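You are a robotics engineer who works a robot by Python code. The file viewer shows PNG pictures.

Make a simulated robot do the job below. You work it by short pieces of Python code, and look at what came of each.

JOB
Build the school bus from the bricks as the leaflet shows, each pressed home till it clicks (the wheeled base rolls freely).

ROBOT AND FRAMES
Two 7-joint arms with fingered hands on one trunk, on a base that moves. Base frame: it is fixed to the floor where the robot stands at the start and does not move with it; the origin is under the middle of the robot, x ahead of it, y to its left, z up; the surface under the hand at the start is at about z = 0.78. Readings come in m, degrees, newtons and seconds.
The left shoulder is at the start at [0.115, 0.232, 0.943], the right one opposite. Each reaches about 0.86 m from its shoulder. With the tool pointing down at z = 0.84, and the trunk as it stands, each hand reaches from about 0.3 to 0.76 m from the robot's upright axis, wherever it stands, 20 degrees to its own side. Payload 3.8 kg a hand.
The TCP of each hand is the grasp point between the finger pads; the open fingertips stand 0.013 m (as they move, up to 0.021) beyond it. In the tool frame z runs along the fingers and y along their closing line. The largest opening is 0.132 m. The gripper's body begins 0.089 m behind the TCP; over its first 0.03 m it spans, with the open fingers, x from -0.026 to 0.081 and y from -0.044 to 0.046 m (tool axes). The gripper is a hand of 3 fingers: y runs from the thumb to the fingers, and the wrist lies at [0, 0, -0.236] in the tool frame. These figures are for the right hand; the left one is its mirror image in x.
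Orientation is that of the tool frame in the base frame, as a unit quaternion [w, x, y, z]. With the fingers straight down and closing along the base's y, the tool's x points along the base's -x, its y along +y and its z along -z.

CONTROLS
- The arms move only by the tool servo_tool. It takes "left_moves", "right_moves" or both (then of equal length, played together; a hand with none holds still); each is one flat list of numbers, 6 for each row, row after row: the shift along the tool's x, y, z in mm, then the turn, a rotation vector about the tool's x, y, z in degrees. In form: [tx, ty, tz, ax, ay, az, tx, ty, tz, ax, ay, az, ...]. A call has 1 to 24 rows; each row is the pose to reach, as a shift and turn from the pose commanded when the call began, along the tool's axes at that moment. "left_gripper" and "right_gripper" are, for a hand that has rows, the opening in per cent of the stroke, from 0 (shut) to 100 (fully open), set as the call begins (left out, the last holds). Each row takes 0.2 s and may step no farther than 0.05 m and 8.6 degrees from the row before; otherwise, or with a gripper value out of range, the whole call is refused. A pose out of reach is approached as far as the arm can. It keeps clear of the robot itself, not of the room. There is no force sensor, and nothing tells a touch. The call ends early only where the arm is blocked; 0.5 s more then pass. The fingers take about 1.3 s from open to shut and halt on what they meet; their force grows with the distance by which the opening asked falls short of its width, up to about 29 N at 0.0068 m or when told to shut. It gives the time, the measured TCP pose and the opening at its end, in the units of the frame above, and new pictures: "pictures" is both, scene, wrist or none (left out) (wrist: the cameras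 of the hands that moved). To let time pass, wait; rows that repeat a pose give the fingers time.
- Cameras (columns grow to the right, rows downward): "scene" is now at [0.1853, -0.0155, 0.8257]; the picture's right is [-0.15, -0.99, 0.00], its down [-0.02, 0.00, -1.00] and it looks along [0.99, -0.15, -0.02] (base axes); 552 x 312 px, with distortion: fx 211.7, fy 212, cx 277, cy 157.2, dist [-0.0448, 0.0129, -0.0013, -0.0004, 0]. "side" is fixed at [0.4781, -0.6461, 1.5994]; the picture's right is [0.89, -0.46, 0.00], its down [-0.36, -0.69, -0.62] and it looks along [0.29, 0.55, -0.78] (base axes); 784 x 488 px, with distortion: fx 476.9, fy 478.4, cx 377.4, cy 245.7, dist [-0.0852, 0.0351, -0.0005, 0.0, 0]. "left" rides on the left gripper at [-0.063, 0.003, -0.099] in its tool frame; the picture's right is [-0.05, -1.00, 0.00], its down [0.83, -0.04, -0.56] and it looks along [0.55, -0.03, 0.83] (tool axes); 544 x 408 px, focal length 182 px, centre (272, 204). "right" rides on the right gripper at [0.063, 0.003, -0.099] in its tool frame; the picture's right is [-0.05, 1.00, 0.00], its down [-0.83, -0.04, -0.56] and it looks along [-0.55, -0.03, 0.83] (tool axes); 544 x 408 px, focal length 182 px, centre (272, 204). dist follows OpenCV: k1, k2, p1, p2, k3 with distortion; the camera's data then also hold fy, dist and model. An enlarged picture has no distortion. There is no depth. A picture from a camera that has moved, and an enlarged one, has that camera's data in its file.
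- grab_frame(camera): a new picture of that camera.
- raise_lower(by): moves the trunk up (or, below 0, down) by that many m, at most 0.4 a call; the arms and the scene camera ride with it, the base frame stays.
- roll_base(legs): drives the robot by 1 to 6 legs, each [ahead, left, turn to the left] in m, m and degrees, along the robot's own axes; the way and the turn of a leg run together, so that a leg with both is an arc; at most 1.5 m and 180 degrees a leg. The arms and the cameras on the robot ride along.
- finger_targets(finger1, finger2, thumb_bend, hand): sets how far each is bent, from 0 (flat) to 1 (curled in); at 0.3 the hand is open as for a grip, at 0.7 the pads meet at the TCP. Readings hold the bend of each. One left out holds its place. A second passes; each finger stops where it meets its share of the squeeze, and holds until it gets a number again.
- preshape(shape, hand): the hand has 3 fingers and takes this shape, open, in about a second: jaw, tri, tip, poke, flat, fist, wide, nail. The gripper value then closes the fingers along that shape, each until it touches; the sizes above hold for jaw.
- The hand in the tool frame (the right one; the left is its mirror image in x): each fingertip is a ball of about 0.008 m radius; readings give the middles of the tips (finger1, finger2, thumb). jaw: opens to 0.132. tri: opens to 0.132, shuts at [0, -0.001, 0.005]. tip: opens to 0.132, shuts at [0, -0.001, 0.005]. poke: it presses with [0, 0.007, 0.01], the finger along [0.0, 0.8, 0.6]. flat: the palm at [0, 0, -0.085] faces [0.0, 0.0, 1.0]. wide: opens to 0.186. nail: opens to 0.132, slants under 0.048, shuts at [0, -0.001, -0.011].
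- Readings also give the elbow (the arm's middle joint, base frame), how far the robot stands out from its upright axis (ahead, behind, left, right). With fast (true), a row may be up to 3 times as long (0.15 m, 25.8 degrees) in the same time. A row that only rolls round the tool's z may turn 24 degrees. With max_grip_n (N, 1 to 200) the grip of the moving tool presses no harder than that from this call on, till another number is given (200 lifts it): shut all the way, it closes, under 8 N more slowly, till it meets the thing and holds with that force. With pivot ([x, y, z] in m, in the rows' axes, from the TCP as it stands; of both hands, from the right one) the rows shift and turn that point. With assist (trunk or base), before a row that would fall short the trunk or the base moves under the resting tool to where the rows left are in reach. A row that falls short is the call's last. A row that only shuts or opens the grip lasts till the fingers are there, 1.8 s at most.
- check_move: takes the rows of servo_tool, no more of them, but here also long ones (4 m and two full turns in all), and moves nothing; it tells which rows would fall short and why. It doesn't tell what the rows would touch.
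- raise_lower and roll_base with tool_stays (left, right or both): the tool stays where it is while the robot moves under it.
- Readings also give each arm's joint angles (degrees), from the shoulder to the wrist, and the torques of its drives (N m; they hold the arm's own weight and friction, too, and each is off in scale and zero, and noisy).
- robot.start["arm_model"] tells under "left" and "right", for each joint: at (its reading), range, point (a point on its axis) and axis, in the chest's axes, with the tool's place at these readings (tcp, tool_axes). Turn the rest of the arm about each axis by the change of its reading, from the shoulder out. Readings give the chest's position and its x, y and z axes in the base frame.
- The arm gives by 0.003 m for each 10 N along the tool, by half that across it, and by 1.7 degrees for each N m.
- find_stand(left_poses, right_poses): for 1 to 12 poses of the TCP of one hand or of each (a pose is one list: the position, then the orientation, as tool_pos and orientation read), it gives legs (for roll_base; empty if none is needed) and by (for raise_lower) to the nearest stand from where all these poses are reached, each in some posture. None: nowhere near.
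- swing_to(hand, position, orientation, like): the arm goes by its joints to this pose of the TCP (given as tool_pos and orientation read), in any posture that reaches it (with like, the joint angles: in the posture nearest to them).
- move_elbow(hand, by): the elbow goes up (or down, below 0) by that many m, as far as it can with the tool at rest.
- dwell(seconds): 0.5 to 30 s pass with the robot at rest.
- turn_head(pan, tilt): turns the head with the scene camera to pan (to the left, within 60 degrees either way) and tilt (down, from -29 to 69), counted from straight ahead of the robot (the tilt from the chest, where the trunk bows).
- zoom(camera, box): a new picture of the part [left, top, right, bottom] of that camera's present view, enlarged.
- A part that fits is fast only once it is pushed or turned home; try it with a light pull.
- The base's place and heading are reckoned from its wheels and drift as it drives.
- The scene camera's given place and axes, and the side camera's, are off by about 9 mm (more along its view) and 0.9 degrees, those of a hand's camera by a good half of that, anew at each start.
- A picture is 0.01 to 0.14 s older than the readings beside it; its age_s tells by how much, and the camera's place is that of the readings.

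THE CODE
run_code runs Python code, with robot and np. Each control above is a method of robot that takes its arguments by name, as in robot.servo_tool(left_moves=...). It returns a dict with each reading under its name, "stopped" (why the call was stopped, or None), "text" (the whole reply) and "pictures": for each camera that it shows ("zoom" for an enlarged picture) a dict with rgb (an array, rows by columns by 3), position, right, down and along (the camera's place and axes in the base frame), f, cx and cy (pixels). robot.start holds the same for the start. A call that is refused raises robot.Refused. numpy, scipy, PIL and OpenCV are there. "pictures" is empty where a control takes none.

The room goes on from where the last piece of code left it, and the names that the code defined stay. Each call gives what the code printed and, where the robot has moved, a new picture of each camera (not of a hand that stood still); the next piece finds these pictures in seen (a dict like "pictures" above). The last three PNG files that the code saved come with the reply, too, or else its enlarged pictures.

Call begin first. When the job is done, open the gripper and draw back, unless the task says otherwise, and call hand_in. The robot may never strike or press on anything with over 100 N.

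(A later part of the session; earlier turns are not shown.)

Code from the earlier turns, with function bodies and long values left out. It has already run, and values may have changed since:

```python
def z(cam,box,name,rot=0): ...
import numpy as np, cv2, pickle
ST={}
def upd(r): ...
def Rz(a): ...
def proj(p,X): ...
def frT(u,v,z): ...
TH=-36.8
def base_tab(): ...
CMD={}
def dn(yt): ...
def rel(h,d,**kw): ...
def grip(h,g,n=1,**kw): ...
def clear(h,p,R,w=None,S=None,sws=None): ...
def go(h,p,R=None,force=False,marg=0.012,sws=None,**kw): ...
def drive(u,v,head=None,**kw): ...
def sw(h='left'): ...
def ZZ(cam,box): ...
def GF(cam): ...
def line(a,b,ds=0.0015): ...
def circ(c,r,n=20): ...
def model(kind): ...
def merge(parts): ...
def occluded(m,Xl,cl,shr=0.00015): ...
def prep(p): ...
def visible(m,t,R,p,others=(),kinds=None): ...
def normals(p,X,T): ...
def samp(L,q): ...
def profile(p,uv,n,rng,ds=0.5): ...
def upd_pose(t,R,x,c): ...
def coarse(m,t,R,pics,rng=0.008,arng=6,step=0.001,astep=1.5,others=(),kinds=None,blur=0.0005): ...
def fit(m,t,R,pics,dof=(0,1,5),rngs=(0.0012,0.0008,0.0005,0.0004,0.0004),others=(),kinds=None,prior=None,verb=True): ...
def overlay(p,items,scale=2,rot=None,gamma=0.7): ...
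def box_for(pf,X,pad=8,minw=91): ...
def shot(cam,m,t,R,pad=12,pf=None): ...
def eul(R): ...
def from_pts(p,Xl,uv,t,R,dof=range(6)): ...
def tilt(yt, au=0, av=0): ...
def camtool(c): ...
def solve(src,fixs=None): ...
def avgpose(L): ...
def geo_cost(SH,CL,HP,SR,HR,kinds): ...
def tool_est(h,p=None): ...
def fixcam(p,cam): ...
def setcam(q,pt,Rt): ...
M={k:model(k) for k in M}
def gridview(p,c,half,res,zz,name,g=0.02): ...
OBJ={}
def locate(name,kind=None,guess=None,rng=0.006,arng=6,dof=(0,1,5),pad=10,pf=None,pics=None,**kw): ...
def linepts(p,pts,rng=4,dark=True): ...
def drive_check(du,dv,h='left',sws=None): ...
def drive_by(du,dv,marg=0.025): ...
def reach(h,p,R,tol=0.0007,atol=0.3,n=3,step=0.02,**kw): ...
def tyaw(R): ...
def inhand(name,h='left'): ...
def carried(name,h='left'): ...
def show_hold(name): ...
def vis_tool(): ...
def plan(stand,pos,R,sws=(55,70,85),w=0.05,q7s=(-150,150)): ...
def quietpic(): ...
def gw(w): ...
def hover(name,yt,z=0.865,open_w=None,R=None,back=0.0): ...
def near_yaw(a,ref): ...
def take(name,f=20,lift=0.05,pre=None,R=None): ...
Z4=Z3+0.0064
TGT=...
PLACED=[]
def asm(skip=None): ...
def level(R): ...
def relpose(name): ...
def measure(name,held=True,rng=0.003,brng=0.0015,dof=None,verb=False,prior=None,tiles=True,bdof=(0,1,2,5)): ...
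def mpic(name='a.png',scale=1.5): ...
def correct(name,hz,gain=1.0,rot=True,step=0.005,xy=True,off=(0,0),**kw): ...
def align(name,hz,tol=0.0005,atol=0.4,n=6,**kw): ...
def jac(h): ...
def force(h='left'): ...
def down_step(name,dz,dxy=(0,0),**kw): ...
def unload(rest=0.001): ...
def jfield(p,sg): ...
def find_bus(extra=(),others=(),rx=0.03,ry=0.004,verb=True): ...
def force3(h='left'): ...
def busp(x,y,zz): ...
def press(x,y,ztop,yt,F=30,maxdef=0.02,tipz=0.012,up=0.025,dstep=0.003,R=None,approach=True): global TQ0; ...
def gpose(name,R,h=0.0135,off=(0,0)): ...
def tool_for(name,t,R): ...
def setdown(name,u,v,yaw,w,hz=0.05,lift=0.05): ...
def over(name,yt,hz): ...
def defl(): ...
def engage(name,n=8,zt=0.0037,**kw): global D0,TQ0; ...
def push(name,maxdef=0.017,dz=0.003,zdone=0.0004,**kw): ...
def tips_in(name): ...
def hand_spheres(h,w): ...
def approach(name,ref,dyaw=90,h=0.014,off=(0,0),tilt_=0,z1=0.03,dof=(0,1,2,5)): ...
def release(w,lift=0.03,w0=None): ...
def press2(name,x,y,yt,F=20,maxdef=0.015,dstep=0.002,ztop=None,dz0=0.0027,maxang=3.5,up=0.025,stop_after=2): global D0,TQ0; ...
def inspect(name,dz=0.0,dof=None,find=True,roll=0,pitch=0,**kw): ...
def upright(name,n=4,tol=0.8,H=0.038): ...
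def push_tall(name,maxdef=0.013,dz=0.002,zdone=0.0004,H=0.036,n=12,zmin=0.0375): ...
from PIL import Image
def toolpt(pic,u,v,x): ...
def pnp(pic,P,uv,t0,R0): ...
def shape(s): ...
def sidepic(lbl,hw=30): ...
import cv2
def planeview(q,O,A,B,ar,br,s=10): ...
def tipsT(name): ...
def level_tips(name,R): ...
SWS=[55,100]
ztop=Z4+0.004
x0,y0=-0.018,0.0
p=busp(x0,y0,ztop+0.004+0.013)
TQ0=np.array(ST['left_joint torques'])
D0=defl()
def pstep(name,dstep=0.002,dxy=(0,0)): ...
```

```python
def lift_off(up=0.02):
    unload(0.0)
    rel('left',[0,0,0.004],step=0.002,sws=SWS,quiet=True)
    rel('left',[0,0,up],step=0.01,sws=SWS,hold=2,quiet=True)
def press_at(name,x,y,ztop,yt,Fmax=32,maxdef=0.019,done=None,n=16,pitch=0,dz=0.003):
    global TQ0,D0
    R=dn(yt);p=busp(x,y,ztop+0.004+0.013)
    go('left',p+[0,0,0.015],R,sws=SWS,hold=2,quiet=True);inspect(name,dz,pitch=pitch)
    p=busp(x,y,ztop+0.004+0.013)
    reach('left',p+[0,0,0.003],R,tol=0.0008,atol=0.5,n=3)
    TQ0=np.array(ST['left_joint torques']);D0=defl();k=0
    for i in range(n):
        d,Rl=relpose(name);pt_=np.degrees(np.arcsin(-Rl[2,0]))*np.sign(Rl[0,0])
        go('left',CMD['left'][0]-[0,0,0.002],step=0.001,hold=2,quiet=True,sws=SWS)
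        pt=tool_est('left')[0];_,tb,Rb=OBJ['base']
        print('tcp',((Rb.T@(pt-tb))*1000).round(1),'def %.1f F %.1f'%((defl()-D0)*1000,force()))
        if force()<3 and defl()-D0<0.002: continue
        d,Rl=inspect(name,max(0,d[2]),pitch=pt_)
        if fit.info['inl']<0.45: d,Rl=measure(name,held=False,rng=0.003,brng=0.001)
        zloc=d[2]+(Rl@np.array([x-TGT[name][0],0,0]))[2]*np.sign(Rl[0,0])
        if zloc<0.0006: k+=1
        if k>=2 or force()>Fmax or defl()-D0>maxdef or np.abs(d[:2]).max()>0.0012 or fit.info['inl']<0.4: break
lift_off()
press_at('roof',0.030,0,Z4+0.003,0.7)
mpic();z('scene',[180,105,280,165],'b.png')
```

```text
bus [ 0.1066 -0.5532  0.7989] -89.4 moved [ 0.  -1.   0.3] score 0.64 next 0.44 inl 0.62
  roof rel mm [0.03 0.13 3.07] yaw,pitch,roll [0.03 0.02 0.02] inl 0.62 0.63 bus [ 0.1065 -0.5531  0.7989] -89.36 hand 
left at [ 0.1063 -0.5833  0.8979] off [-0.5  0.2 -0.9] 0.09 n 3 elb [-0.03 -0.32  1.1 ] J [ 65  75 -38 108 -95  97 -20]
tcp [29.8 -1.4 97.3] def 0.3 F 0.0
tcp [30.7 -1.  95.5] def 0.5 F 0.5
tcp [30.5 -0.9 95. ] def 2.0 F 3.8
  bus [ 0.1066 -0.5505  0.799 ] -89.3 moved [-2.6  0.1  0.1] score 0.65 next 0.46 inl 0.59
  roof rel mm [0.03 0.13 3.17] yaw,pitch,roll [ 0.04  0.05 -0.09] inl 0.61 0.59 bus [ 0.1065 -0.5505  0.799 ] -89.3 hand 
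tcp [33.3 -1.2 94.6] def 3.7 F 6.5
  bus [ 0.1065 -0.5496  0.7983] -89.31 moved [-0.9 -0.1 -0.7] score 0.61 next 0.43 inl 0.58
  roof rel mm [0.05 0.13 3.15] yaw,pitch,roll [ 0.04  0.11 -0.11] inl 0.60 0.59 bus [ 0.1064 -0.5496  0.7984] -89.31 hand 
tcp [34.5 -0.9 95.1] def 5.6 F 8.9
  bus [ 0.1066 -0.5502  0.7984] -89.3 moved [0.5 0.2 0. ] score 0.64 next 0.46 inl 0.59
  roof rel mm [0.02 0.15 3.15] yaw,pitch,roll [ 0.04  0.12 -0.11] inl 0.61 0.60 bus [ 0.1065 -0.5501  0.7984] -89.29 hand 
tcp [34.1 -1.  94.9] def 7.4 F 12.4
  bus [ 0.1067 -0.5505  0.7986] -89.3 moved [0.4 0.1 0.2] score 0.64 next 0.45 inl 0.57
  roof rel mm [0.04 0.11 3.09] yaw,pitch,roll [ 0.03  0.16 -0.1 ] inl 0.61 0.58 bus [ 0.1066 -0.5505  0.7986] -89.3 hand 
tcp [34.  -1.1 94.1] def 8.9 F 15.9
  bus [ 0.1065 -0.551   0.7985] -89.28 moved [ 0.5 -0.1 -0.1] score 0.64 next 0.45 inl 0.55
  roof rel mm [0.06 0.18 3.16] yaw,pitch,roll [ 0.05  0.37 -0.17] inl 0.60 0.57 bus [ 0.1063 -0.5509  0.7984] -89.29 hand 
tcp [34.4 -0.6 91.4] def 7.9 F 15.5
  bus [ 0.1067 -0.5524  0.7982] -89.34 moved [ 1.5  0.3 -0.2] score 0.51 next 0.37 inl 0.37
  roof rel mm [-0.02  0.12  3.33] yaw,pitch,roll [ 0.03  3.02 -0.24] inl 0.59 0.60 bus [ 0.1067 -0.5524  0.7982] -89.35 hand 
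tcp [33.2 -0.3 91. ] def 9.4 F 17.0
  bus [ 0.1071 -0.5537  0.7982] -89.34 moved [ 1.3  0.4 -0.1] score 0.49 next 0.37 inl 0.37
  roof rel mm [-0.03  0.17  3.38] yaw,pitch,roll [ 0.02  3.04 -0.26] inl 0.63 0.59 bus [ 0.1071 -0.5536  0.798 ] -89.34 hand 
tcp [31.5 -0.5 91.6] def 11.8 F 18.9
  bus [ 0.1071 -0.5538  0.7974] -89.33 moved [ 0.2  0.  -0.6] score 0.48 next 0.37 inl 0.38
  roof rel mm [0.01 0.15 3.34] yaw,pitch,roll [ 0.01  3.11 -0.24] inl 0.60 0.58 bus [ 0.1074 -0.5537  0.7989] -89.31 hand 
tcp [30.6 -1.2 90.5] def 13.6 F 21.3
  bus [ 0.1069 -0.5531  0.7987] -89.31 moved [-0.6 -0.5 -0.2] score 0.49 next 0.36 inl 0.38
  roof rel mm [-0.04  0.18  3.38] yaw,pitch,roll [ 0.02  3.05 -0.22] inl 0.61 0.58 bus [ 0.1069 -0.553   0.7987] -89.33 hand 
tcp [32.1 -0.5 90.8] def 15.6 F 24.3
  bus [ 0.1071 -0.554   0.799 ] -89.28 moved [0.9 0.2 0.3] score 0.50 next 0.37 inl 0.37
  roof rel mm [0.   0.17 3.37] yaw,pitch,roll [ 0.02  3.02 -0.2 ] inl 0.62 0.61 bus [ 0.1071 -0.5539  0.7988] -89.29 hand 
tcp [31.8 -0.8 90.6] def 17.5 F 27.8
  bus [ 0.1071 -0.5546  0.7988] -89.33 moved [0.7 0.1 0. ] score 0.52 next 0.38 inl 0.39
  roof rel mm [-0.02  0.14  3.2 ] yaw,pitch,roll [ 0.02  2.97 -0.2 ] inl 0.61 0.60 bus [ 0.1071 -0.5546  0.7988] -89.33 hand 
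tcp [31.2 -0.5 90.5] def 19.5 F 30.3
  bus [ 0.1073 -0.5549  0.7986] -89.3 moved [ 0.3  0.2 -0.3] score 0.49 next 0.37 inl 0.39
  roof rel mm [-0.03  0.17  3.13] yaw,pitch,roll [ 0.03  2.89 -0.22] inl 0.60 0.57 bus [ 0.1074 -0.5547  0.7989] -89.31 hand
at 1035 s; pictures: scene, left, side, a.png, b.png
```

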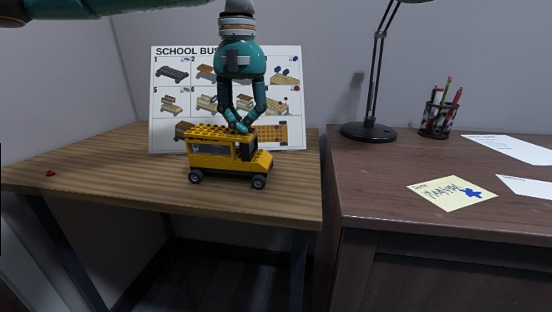

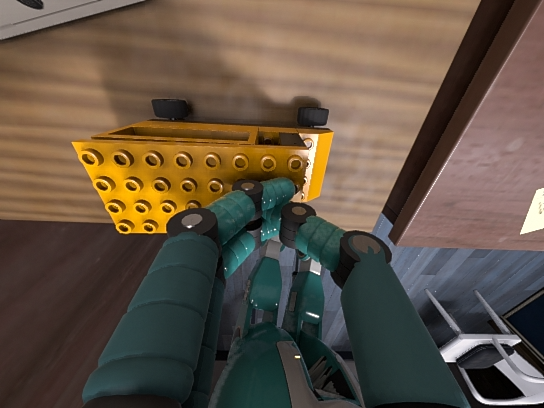

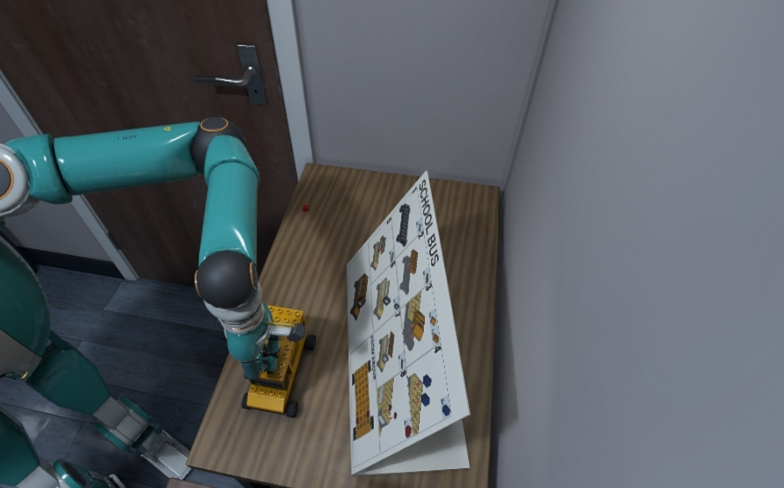

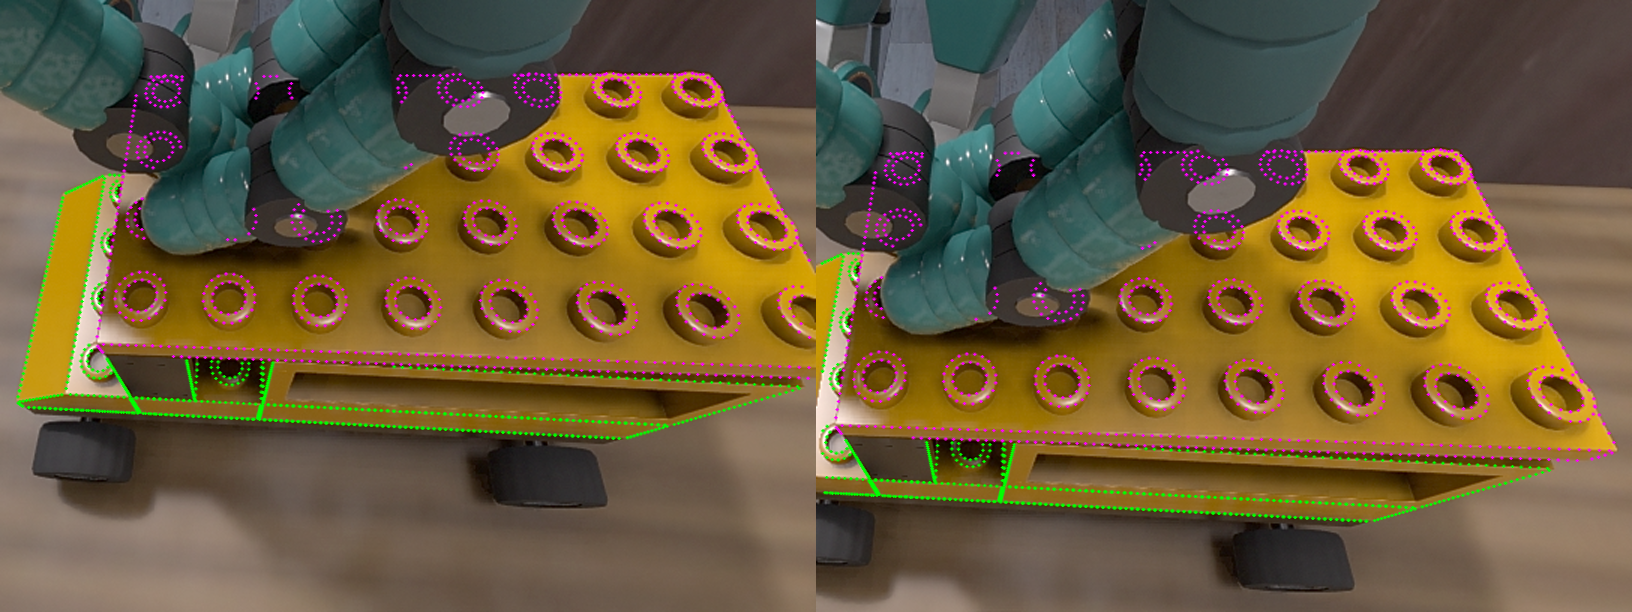

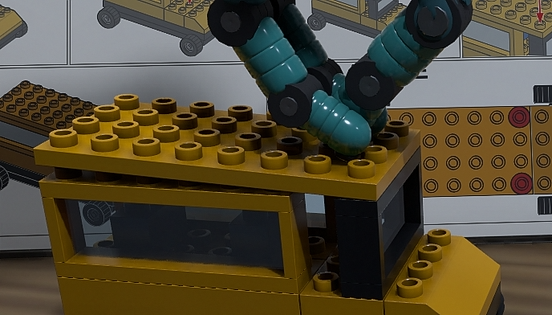

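```python
lift_off(0.025)
press_at('roof',-0.044,0,Z4+0.005,0.7,Fmax=38,maxdef=0.0225,n=20,pitch=2.9,dz=0.0033)
mpic();z('scene',[180,105,280,165],'b.png')
```

```text
bus [ 0.1076 -0.5529  0.7984] -89.29 moved [-1.8  0.3 -0.5] score 0.55 next 0.46 inl 0.37
  roof rel mm [-0.03  0.03  2.85] yaw,pitch,roll [ 0.05  2.75 -0.11] inl 0.64 0.65 bus [ 0.1076 -0.5528  0.7989] -89.29 hand 
left at [ 0.1072 -0.5083  0.9008] off [0.4 0.3 0.1] 0.35 n 2 elb [-0.06 -0.26  1.14] J [ 56  89 -35 110 -89  90 -28]
tcp [-44.2   0.2 100.5] def 0.6 F 0.6
tcp [-45.1  -0.2  98.5] def 0.5 F -0.1
tcp [-44.1  -0.   97.6] def 1.7 F 3.5
  bus [ 0.1067 -0.5555  0.797 ] -89.26 moved [ 2.7 -0.9 -1.9] score 0.52 next 0.43 inl 0.40
  roof rel mm [-0.07  0.04  2.81] yaw,pitch,roll [ 0.05  2.64 -0.23] inl 0.66 0.66 bus [ 0.107  -0.5551  0.7989] -89.34 hand 
tcp [-46.4   0.7  97.1] def 3.2 F 5.9
  bus [ 0.107  -0.5562  0.7985] -89.31 moved [ 1.1  0.  -0.4] score 0.53 next 0.45 inl 0.36
  roof rel mm [-0.02 -0.01  2.69] yaw,pitch,roll [ 0.05  2.53 -0.15] inl 0.63 0.65 bus [ 0.1071 -0.5557  0.799 ] -89.33 hand 
tcp [-47.    0.7  95.7] def 3.9 F 8.3
  bus [ 0.1069 -0.5573  0.7979] -89.3 moved [ 1.6 -0.3 -1.1] score 0.54 next 0.46 inl 0.40
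  roof rel mm [-0.58  0.19  2.83] yaw,pitch,roll [ 0.01  2.12 -0.08] inl 0.61 0.65 bus [ 0.107  -0.557   0.7984] -89.36 hand 
tcp [-47.8   1.1  95.6] def 5.2 F 10.5
  bus [ 0.1073 -0.558   0.797 ] -89.2 moved [ 1.   0.3 -1.4] score 0.53 next 0.44 inl 0.42
  roof rel mm [-0.04  0.02  2.27] yaw,pitch,roll [ 0.04  1.98 -0.02] inl 0.65 0.67 bus [ 0.1076 -0.5574  0.7985] -89.3 hand 
tcp [-48.3   0.1  94.3] def 6.0 F 11.6
  bus [ 0.1069 -0.559   0.7971] -89.19 moved [ 1.6 -0.7 -1.4] score 0.57 next 0.45 inl 0.41
  roof rel mm [-0.06  0.02  2.08] yaw,pitch,roll [0.02 1.8  0.12] inl 0.65 0.65 bus [ 0.1072 -0.5583  0.7986] -89.3 hand 
tcp [-48.4   1.2  94. ] def 7.8 F 14.2
  bus [ 0.1076 -0.5599  0.7975] -89.2 moved [ 1.6  0.3 -1.1] score 0.60 next 0.47 inl 0.40
  roof rel mm [-0.05  0.03  1.93] yaw,pitch,roll [0.03 1.6  0.2 ] inl 0.65 0.65 bus [ 0.1079 -0.5598  0.7991] -89.32 hand 
tcp [-50.    0.5  93.1] def 9.4 F 16.0
  bus [ 0.1076 -0.5602  0.7979] -89.2 moved [ 0.4 -0.3 -1.2] score 0.58 next 0.47 inl 0.42
  roof rel mm [-0.04  0.02  1.87] yaw,pitch,roll [0.03 1.58 0.17] inl 0.66 0.65 bus [ 0.1078 -0.5599  0.7988] -89.31 hand 
tcp [-50.5  -0.   92.9] def 11.0 F 17.9
  bus [ 0.107  -0.5586  0.7978] -89.2 moved [-1.3 -0.8 -1. ] score 0.56 next 0.45 inl 0.41
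  roof rel mm [-0.03  0.07  1.85] yaw,pitch,roll [0.04 1.52 0.17] inl 0.70 0.64 bus [ 0.1071 -0.5586  0.7987] -89.41 hand 
tcp [-48.9   0.5  92.6] def 12.5 F 20.6
  bus [ 0.107  -0.5592  0.798 ] -89.26 moved [ 0.6 -0.1 -0.7] score 0.59 next 0.48 inl 0.44
  roof rel mm [-0.03  0.03  1.76] yaw,pitch,roll [0.04 1.35 0.28] inl 0.66 0.65 bus [ 0.1071 -0.5589  0.7986] -89.38 hand 
tcp [-49.1   0.6  91.8] def 13.6 F 25.1
  bus [ 0.107  -0.5594  0.7973] -89.21 moved [ 0.5 -0.1 -1.3] score 0.57 next 0.45 inl 0.47
  roof rel mm [-0.01  0.04  1.62] yaw,pitch,roll [0.04 1.21 0.27] inl 0.67 0.65 bus [ 0.1072 -0.559   0.7982] -89.36 hand 
tcp [-49.2   0.8  91.1] def 14.5 F 24.4
  bus [ 0.1075 -0.5593  0.7979] -89.37 moved [ 0.3  0.2 -0.3] score 0.61 next 0.49 inl 0.59
  roof rel mm [-0.01 -0.02  0.62] yaw,pitch,roll [ 0.09 -0.09  0.85] inl 0.67 0.66 bus [ 0.1076 -0.5593  0.7988] -89.4 hand 
tcp [-50.5   0.4  90.1] def 16.0 F 26.4
  bus [ 0.1076 -0.5584  0.7986] -89.32 moved [-1.   0.  -0.2] score 0.62 next 0.49 inl 0.58
  roof rel mm [-0.04 -0.    0.49] yaw,pitch,roll [ 0.12 -0.18  0.78] inl 0.64 0.64 bus [ 0.1077 -0.5584  0.7985] -89.36 hand
at 1097 s; pictures: scene, left, side, a.png, b.png
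```

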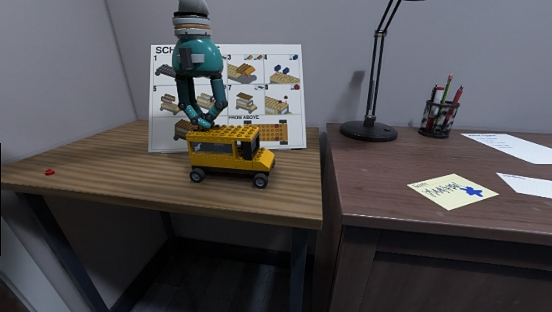

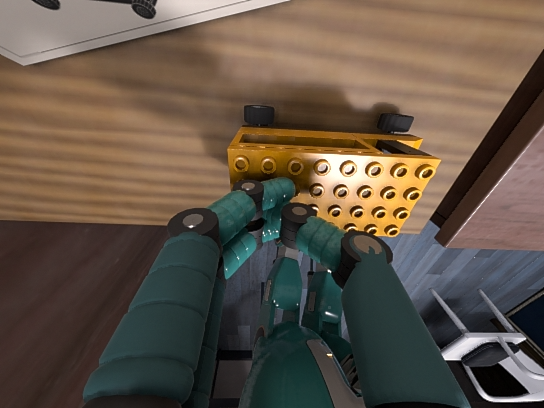

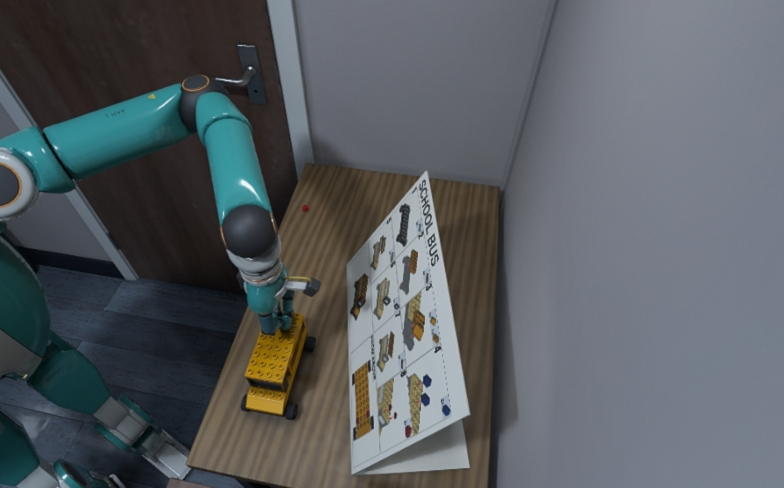

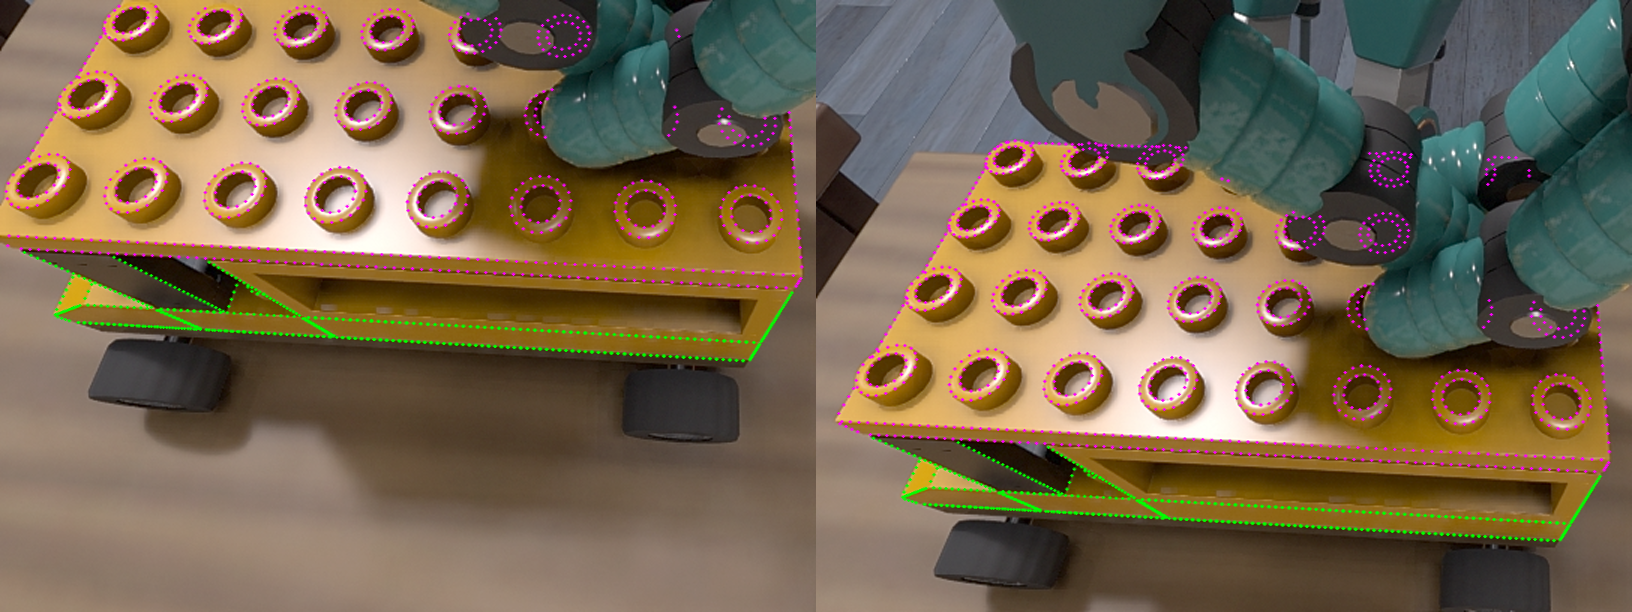

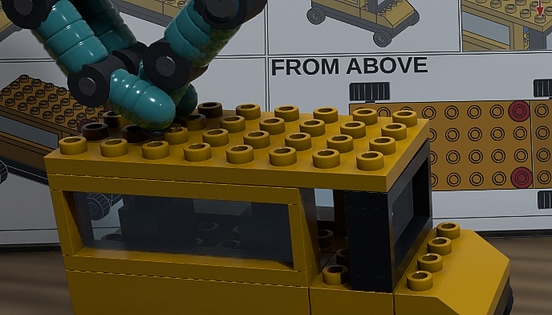

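```python
lift_off(0.02)
def press_fast(name,x,y,ztop,yt,Fmax=28,maxdef=0.018,dz=0.0003):
    global TQ0,D0
    R=dn(yt);p=busp(x,y,ztop+0.004+0.013)
    go('left',p+[0,0,0.015],R,sws=SWS,hold=2,quiet=True);inspect(name,dz)
    p=busp(x,y,ztop+0.004+0.013)
    reach('left',p+[0,0,0.003],R,tol=0.0008,atol=0.5,n=2)
    TQ0=np.array(ST['left_joint torques']);D0=defl();log=[]
    for i in range(16):
        go('left',CMD['left'][0]-[0,0,0.002],step=0.001,hold=1,quiet=True,sws=SWS)
        log.append((round((defl()-D0)*1000,1),round(force())))
        if force()>Fmax or defl()-D0>maxdef: break
    upd(robot.dwell(seconds=0.5));print(log)
    r=inspect(name,dz);pt=tool_est('left')[0];_,tb,Rb=OBJ['base'];print('tcp',((Rb.T@(pt-tb))*1000).round(1))
    return r
press_fast('roof',-0.012,0.014,Z4,0.7,Fmax=30,maxdef=0.019)
mpic();z('scene',[180,105,280,165],'b.png')
```

```text
bus [ 0.1081 -0.5583  0.7991] -89.78 moved [-0.1  0.5  0.6] score 0.57 next 0.41 inl 0.49
  roof rel mm [-0.1   0.11  1.01] yaw,pitch,roll [ 0.06 -0.08  0.87] inl 0.64 0.52 bus [ 0.108  -0.5583  0.7983] -89.81 hand 
left at [ 0.1217 -0.5461  0.8953] off [-0.2  0.3  0.2] 0.31 n 2 elb [-0.04 -0.29  1.11] J [ 62  81 -37 106 -93  94 -26]
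[(np.float64(-0.5), 2), (np.float64(1.1), 4), (np.float64(2.7), 8), (np.float64(5.1), 7), (np.float64(7.4), 11), (np.float64(8.9), 15), (np.float64(9.4), 17), (np.float64(10.9), 20), (np.float64(12.5), 23), (np.float64(13.8), 28), (np.float64(16.0), 27), (np.float64(16.7), 30)]
  bus [ 0.108  -0.5623  0.7981] -89.92 moved [ 4.  -0.1 -0.2] score 0.50 next 0.34 inl 0.52
  roof rel mm [-0.11  0.16  0.48] yaw,pitch,roll [ 0.05  0.11 -0.45] inl 0.61 0.50 bus [ 0.1079 -0.5624  0.7981] -89.84 hand 
tcp [-14.5  14.1  89.4]
at 1132 s; pictures: scene, left, side, a.png, b.png
```

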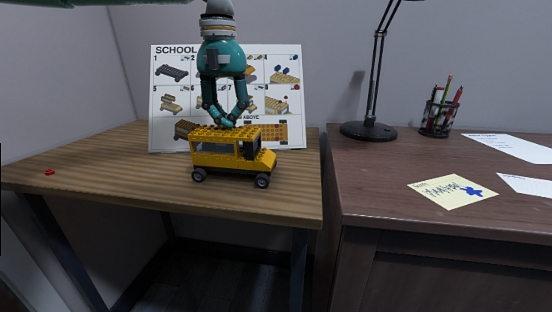

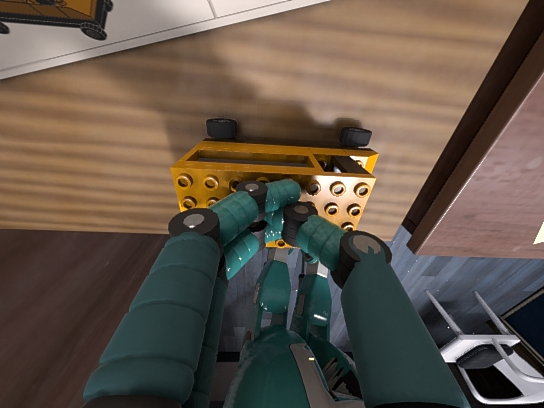

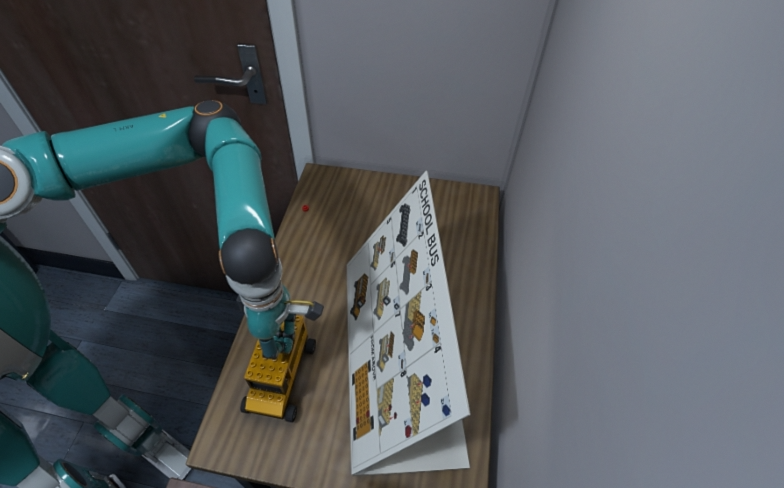

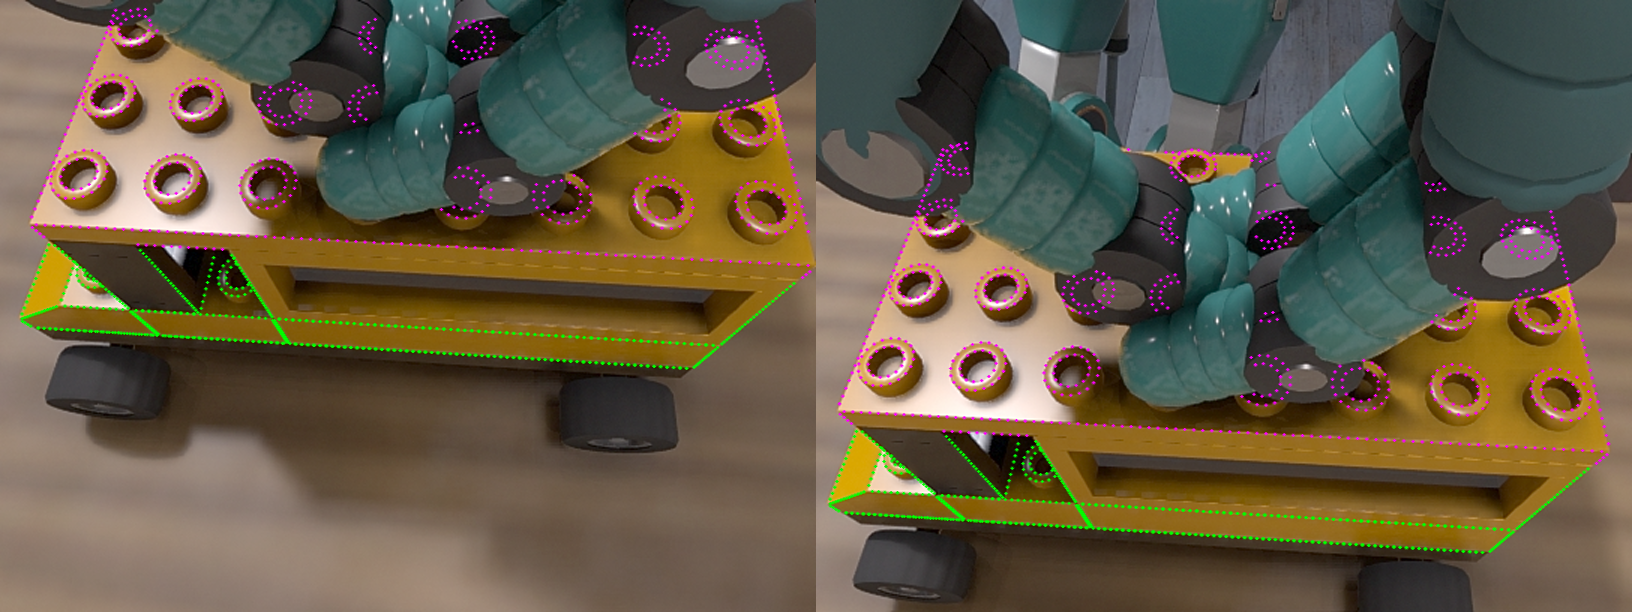

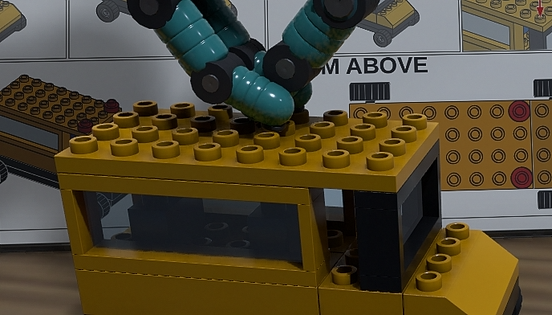

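```python
lift_off(0.02)
press_fast('roof',-0.018,-0.012,Z4,0.7,Fmax=27,maxdef=0.017)
lift_off(0.02)
press_fast('roof',0.022,0.0,Z4,0.7,Fmax=24,maxdef=0.015)
lift_off(0.03)
grip('left',60)
go('left',busp(-0.016,0.045,Z4+0.025),dn(0.3),sws=SWS,hold=2)
inspect('roof',0.0,bdof=range(6));mpic()
z('scene',[188,118,272,168],'b.png')
```

```text
bus [ 0.1084 -0.5594  0.7978] -89.73 moved [-3.   0.5 -0.3] score 0.66 next 0.53 inl 0.57
  roof rel mm [-0.12  0.13  0.2 ] yaw,pitch,roll [ 0.08 -0.02 -0.29] inl 0.59 0.68 bus [ 0.1083 -0.5595  0.7981] -89.77 hand 
left at [ 0.0968 -0.5411  0.8938] off [ 0.7  0.1 -1.1] 0.41 n 2 elb [-0.05 -0.28  1.12] J [ 59  84 -36 112 -92  92 -23]
[(np.float64(-0.4), 1), (np.float64(0.2), 3), (np.float64(2.3), 8), (np.float64(4.4), 9), (np.float64(6.4), 12), (np.float64(8.7), 15), (np.float64(10.3), 17), (np.float64(12.2), 21), (np.float64(14.5), 26), (np.float64(16.8), 30)]
  bus [ 0.1075 -0.5607  0.7986] -89.7 moved [ 1.2 -0.8  0.5] score 0.64 next 0.52 inl 0.54
  roof rel mm [-0.11  0.1   0.17] yaw,pitch,roll [ 0.07 -0.06 -0.17] inl 0.58 0.60 bus [ 0.1074 -0.5608  0.7988] -89.73 hand 
tcp [-16.8 -10.7  91.6]
  bus [ 0.1096 -0.593   0.7995] -86.4 moved [32.2  2.   0.7] score 0.13 next 0.13 inl 0.18
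  roof rel mm [-0.39  1.58 -0.35] yaw,pitch,roll [ 1.62 -0.87  0.25] inl 0.17 0.17 bus [ 0.1095 -0.5933  0.8001] -86.02 hand 
left at [ 0.1114 -0.6146  0.8961] off [ 0.7  0.3 -0.8] 0.38 n 2 elb [-0.01 -0.34  1.09] J [ 69  70 -40 105 -96  99 -17]
[(np.float64(-0.5), 0), (np.float64(-0.8), 0), (np.float64(-1.2), 0), (np.float64(-1.4), 0), (np.float64(-0.8), 0), (np.float64(-1.6), 0), (np.float64(-0.8), -1), (np.float64(-1.0), 0), (np.float64(0.3), 3), (np.float64(2.3), 5), (np.float64(4.3), 7), (np.float64(6.5), 10), (np.float64(8.4), 15), (np.float64(10.3), 17), (np.float64(12.2), 23), (np.float64(13.9), 25)]
  bus [ 0.1088 -0.5706  0.7992] -82.27 moved [-22.7   0.9  -0.9] score 0.19 next 0.19 inl 0.22
  roof rel mm [1.85 0.24 1.22] yaw,pitch,roll [ 1.93 -0.05 -0.1 ] inl 0.25 0.59 bus [ 0.1078 -0.5697  0.798 ] -82.21 hand 
tcp [46.7 -1.7 79.9]
width 0.0783 tips [[-0.0121, 0.0473, 0.005], [0.0117, 0.0478, 0.0052], [0.0005, -0.0478, 0.0041]]
left at [ 0.1503 -0.5482  0.9003] err [-0.3 -0.4  0.5] [-0.33  0.11 -0.12] elb [-0.03 -0.31  1.11] J [ 65  78 -38  99 -94  96 -30]
  bus [ 0.105  -0.5533  0.7982] -80.35 moved [-16.6  -0.5   0.1] score 0.46 next 0.37 inl 0.62
  roof rel mm [-0.17  0.64  0.56] yaw,pitch,roll [ 0.01 -0.1  -0.65] inl 0.74 0.67 bus [ 0.1049 -0.5534  0.7976] -80.34 hand
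at 1208 s; pictures: scene, left, side, a.png, b.png
```

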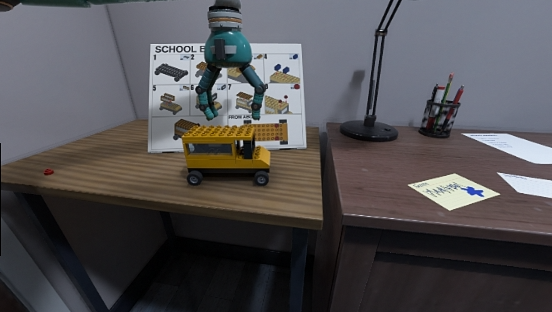

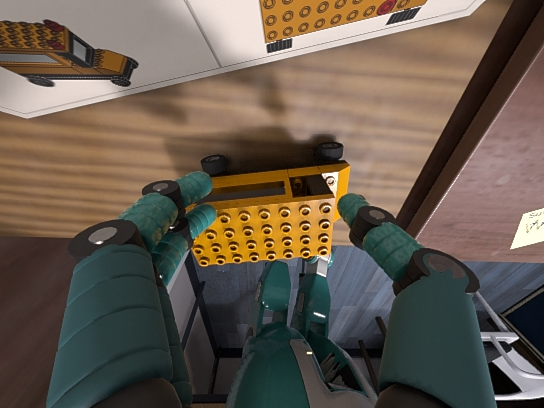

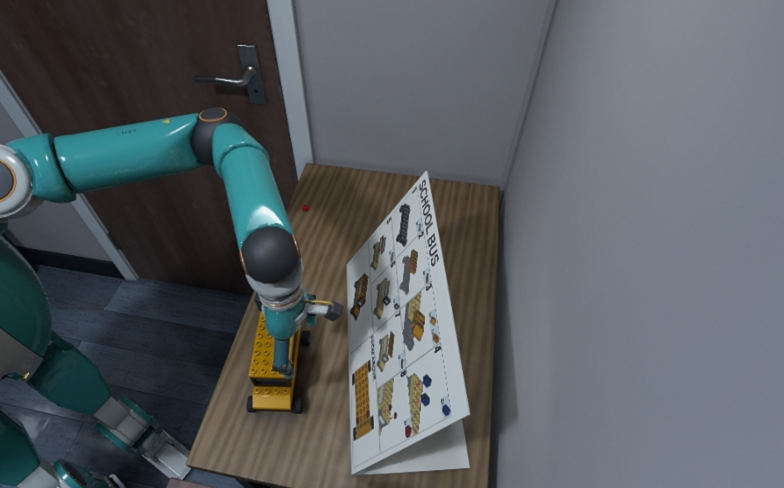

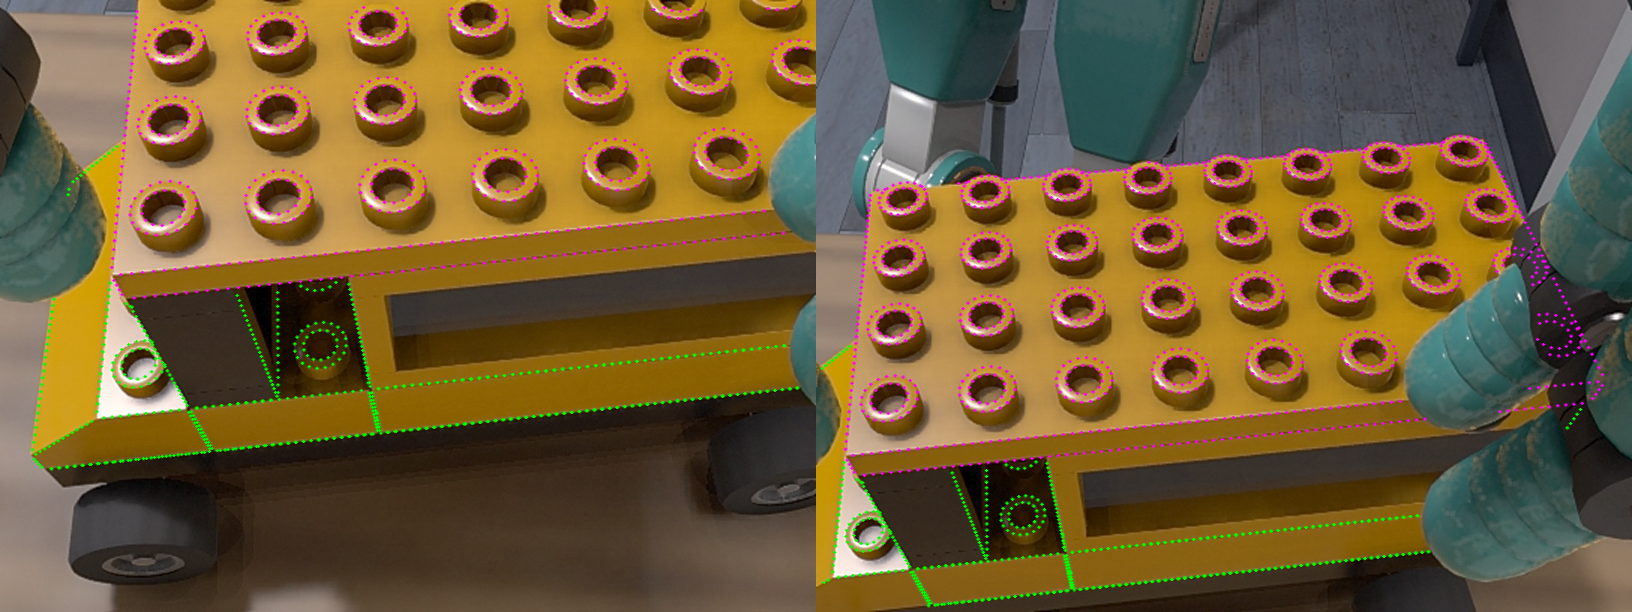

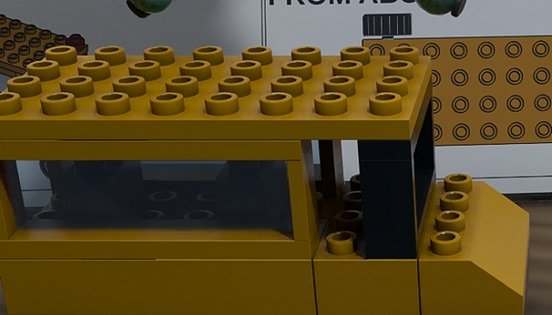

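```python
by=tyaw(OBJ['base'][2]);print(by)
PLACED.append('roof')
def faceview(cam,O,A,B,ar,br,s=10,tiles=1):
    # rectified picture of a vertical face of the bus; O,A,B in the bus frame
    _,tb,Rb=OBJ['base'];O=tb+Rb@np.array(O,float);A=Rb@np.array(A,float);B=Rb@np.array(B,float)
    p=GF(cam);out=[]
    edges=np.linspace(ar[0],ar[1],tiles+1)
    for a0,a1 in zip(edges[:-1],edges[1:]):
        C=np.array([np.ravel(proj(p,O+a*A*0.001+b*B*0.001)) for a in (a0,a1) for b in br])[:,:2]
        H_,W_=p['rgb'].shape[:2]
        box=[int(max(0,C[:,0].min()-4)),int(max(0,C[:,1].min()-4)),int(min(W_,C[:,0].max()+4)),int(min(H_,C[:,1].max()+4))]
        q=ZZ(cam,box)
        aa,bb=np.meshgrid(np.arange(a0,a1,1/s),np.arange(br[0],br[1],1/s))
        P=O+aa[...,None]*A*0.001+bb[...,None]*B*0.001-np.array(q['position'])
        zc=P@np.array(q['along']);mx=(q['f']*(P@np.array(q['right']))/zc+q['cx']).astype(np.float32);my=(q.get('fy',q['f'])*(P@np.array(q['down']))/zc+q['cy']).astype(np.float32)
        out.append(cv2.remap(q['rgb'],mx,my,cv2.INTER_CUBIC))
    a=np.hstack(out).astype(float);a=255*(a/255)**0.7
    return Image.fromarray(a.astype(np.uint8))
faceview('scene',(0,-0.032,0),(1,0,0),(0,0,-1),(-90,90),(-88,8),s=8,tiles=2).save('a.png')
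# rear view
go('left',busp(-0.016,0.0,Z4+0.06),dn(by+90),sws=SWS,grip=85)
go('left',frT(0.09,-0.43,0.94),dn(by+180),sws=[45,95])
go('left',busp(-0.165,0.0,0.025),dn(by+180),sws=[45,90],hold=2)
find_bus()
faceview('left',(-0.08,0,0),(0,-1,0),(0,0,-1),(-45,45),(-88,8),s=9).save('b.png')
```

```text
-80.34
left at [ 0.0995 -0.5397  0.9358] err [-2.4 -0.3  1.3] [ 0.08 -0.14 -0.15] elb [-0.04 -0.28  1.14] J [ 63  85 -34 111 -88  97 -14]
left at [ 0.0917 -0.4296  0.9389] err [ 1.6 -0.7 -1.1] [-0.04 -0.16  0.17] elb [-0.13 -0.23  1.23] J [ 45 111 -32 112 -74  77  58]
left at [ 0.0788 -0.3904  0.8232] err [ 1.7 -0.7  0.2] [-0.04 -0.16  0.07] elb [-0.12 -0.23  1.21] J [ 34 108 -41 112 -83  59  56]
  bus [ 0.1069 -0.5525  0.7987] -80.19 moved [-0.6  2.1  1.1] score 0.54 next 0.34 inl 0.54
at 1214 s; pictures: scene, left, side, a.png, b.png
```

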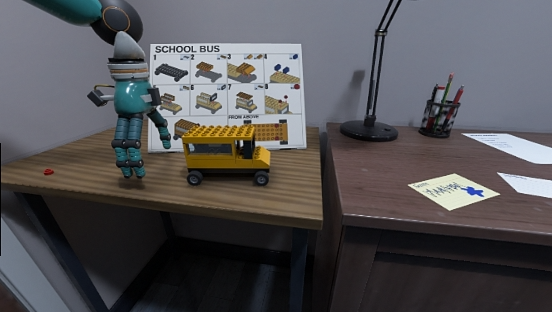

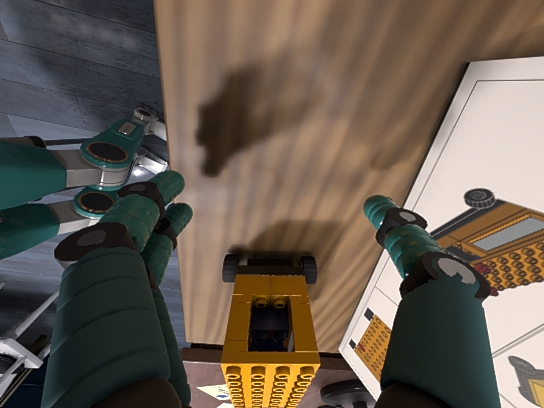

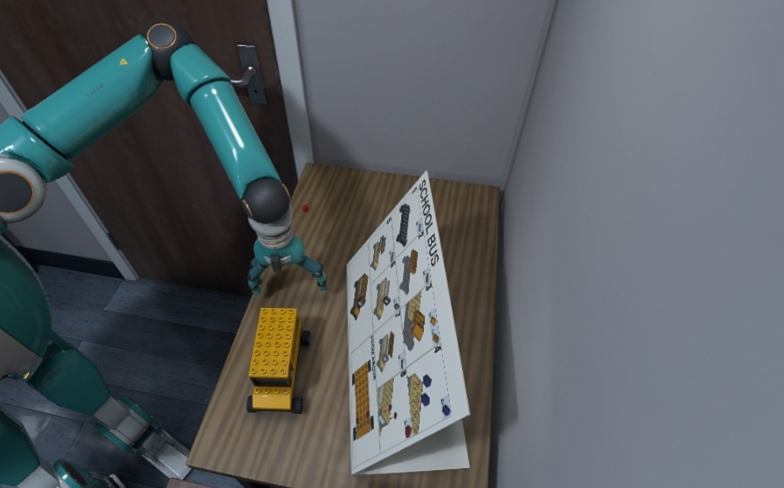

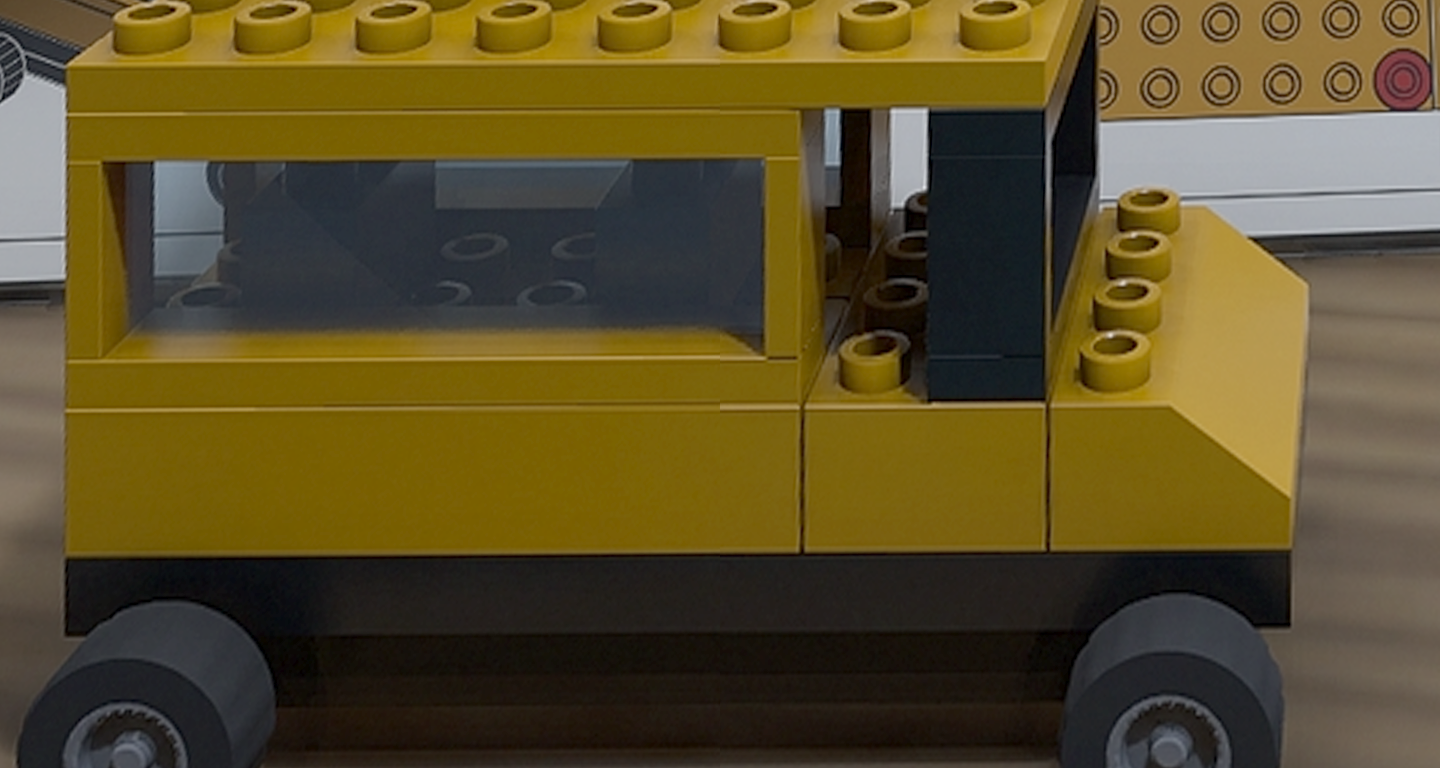

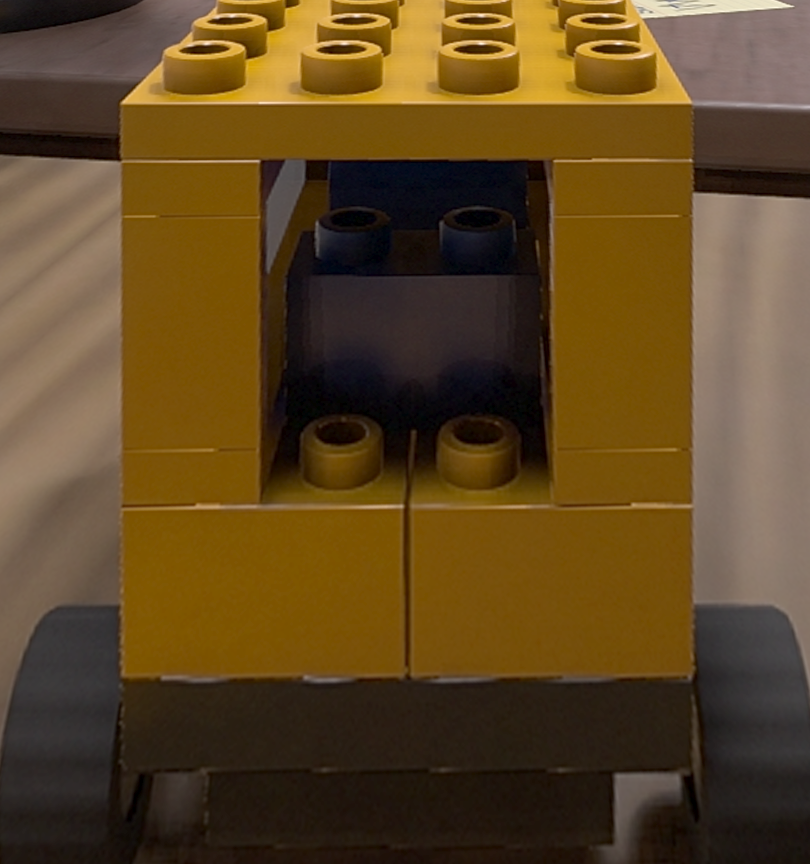

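```python
s_=tuple(base_tab())
plan(s_,(0.045,-0.155,0.78),dn(150),sws=(30,45,60),w=0.03,q7s=(60,))
go('left',frT(0.08,-0.36,0.88),dn(110),sws=[35,85])
shape('nail');grip('left',gw(0.028),max_grip_n=5)
SWS=[30,60]
go('left',frT(0.05,-0.16,0.84),dn(150),sws=SWS,hold=2)
print(sw(),M['red'].keys())
im=locate('redB','red',(0.045,-0.155,0),rng=0.012,dof=(0,1));im.save('a.png')
```

```text
(np.float64(-0.4475), np.float64(-0.6824), -24.5) (0.045, -0.155, 0.78) sw 29 e 0.0 d 0.484 [  63.  118. -102.   89.  -49.   40.   48.] {}
   (np.float64(-0.4475), np.float64(-0.6824), -24.5) (0.045, -0.155, 0.78) sw 45 e 0.0 d 0.490 [ 110.  123. -137.   87.  -66.   49.   56.] {}
   (np.float64(-0.4475), np.float64(-0.6824), -24.5) (0.045, -0.155, 0.78) sw 59 e 0.7 d 0.493 [ 130.  130. -146.   86.  -79.   58.   59.] {}
left at [ 0.0801 -0.3612  0.8785] err [-0.6 -1.  -1.5] [-0.02 -0.16  0.13] elb [-0.15 -0.24  1.26] J [ 34 119 -42 111 -70  58  56]
nail None 0.1319
width 0.0278 tips [[-0.012, 0.0209, -0.0115], [0.0121, 0.0211, -0.0105], [0.0004, -0.0228, -0.0114]]
left at [ 0.0521 -0.1602  0.8404] err [ 1.5 -1.4  0.4] [-0.16  0.38 -0.1 ] elb [-0.16 -0.23  1.28] J [ 32 123 -72  90 -40  44  46]
27.3 dict_keys(['kind', 'X', 'T', 'K', 'boxes', 'cyl', 'h', 'a', 'b', 'studs'])
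fit red n 78/95 med 0.45 inl 0.55 sd(mm,mrad) [0.05 0.04]
   redB [ 0.039  -0.1508  0.7793] [0. 0. 0.]
at 1221 s; pictures: scene, left, side, a.png
```

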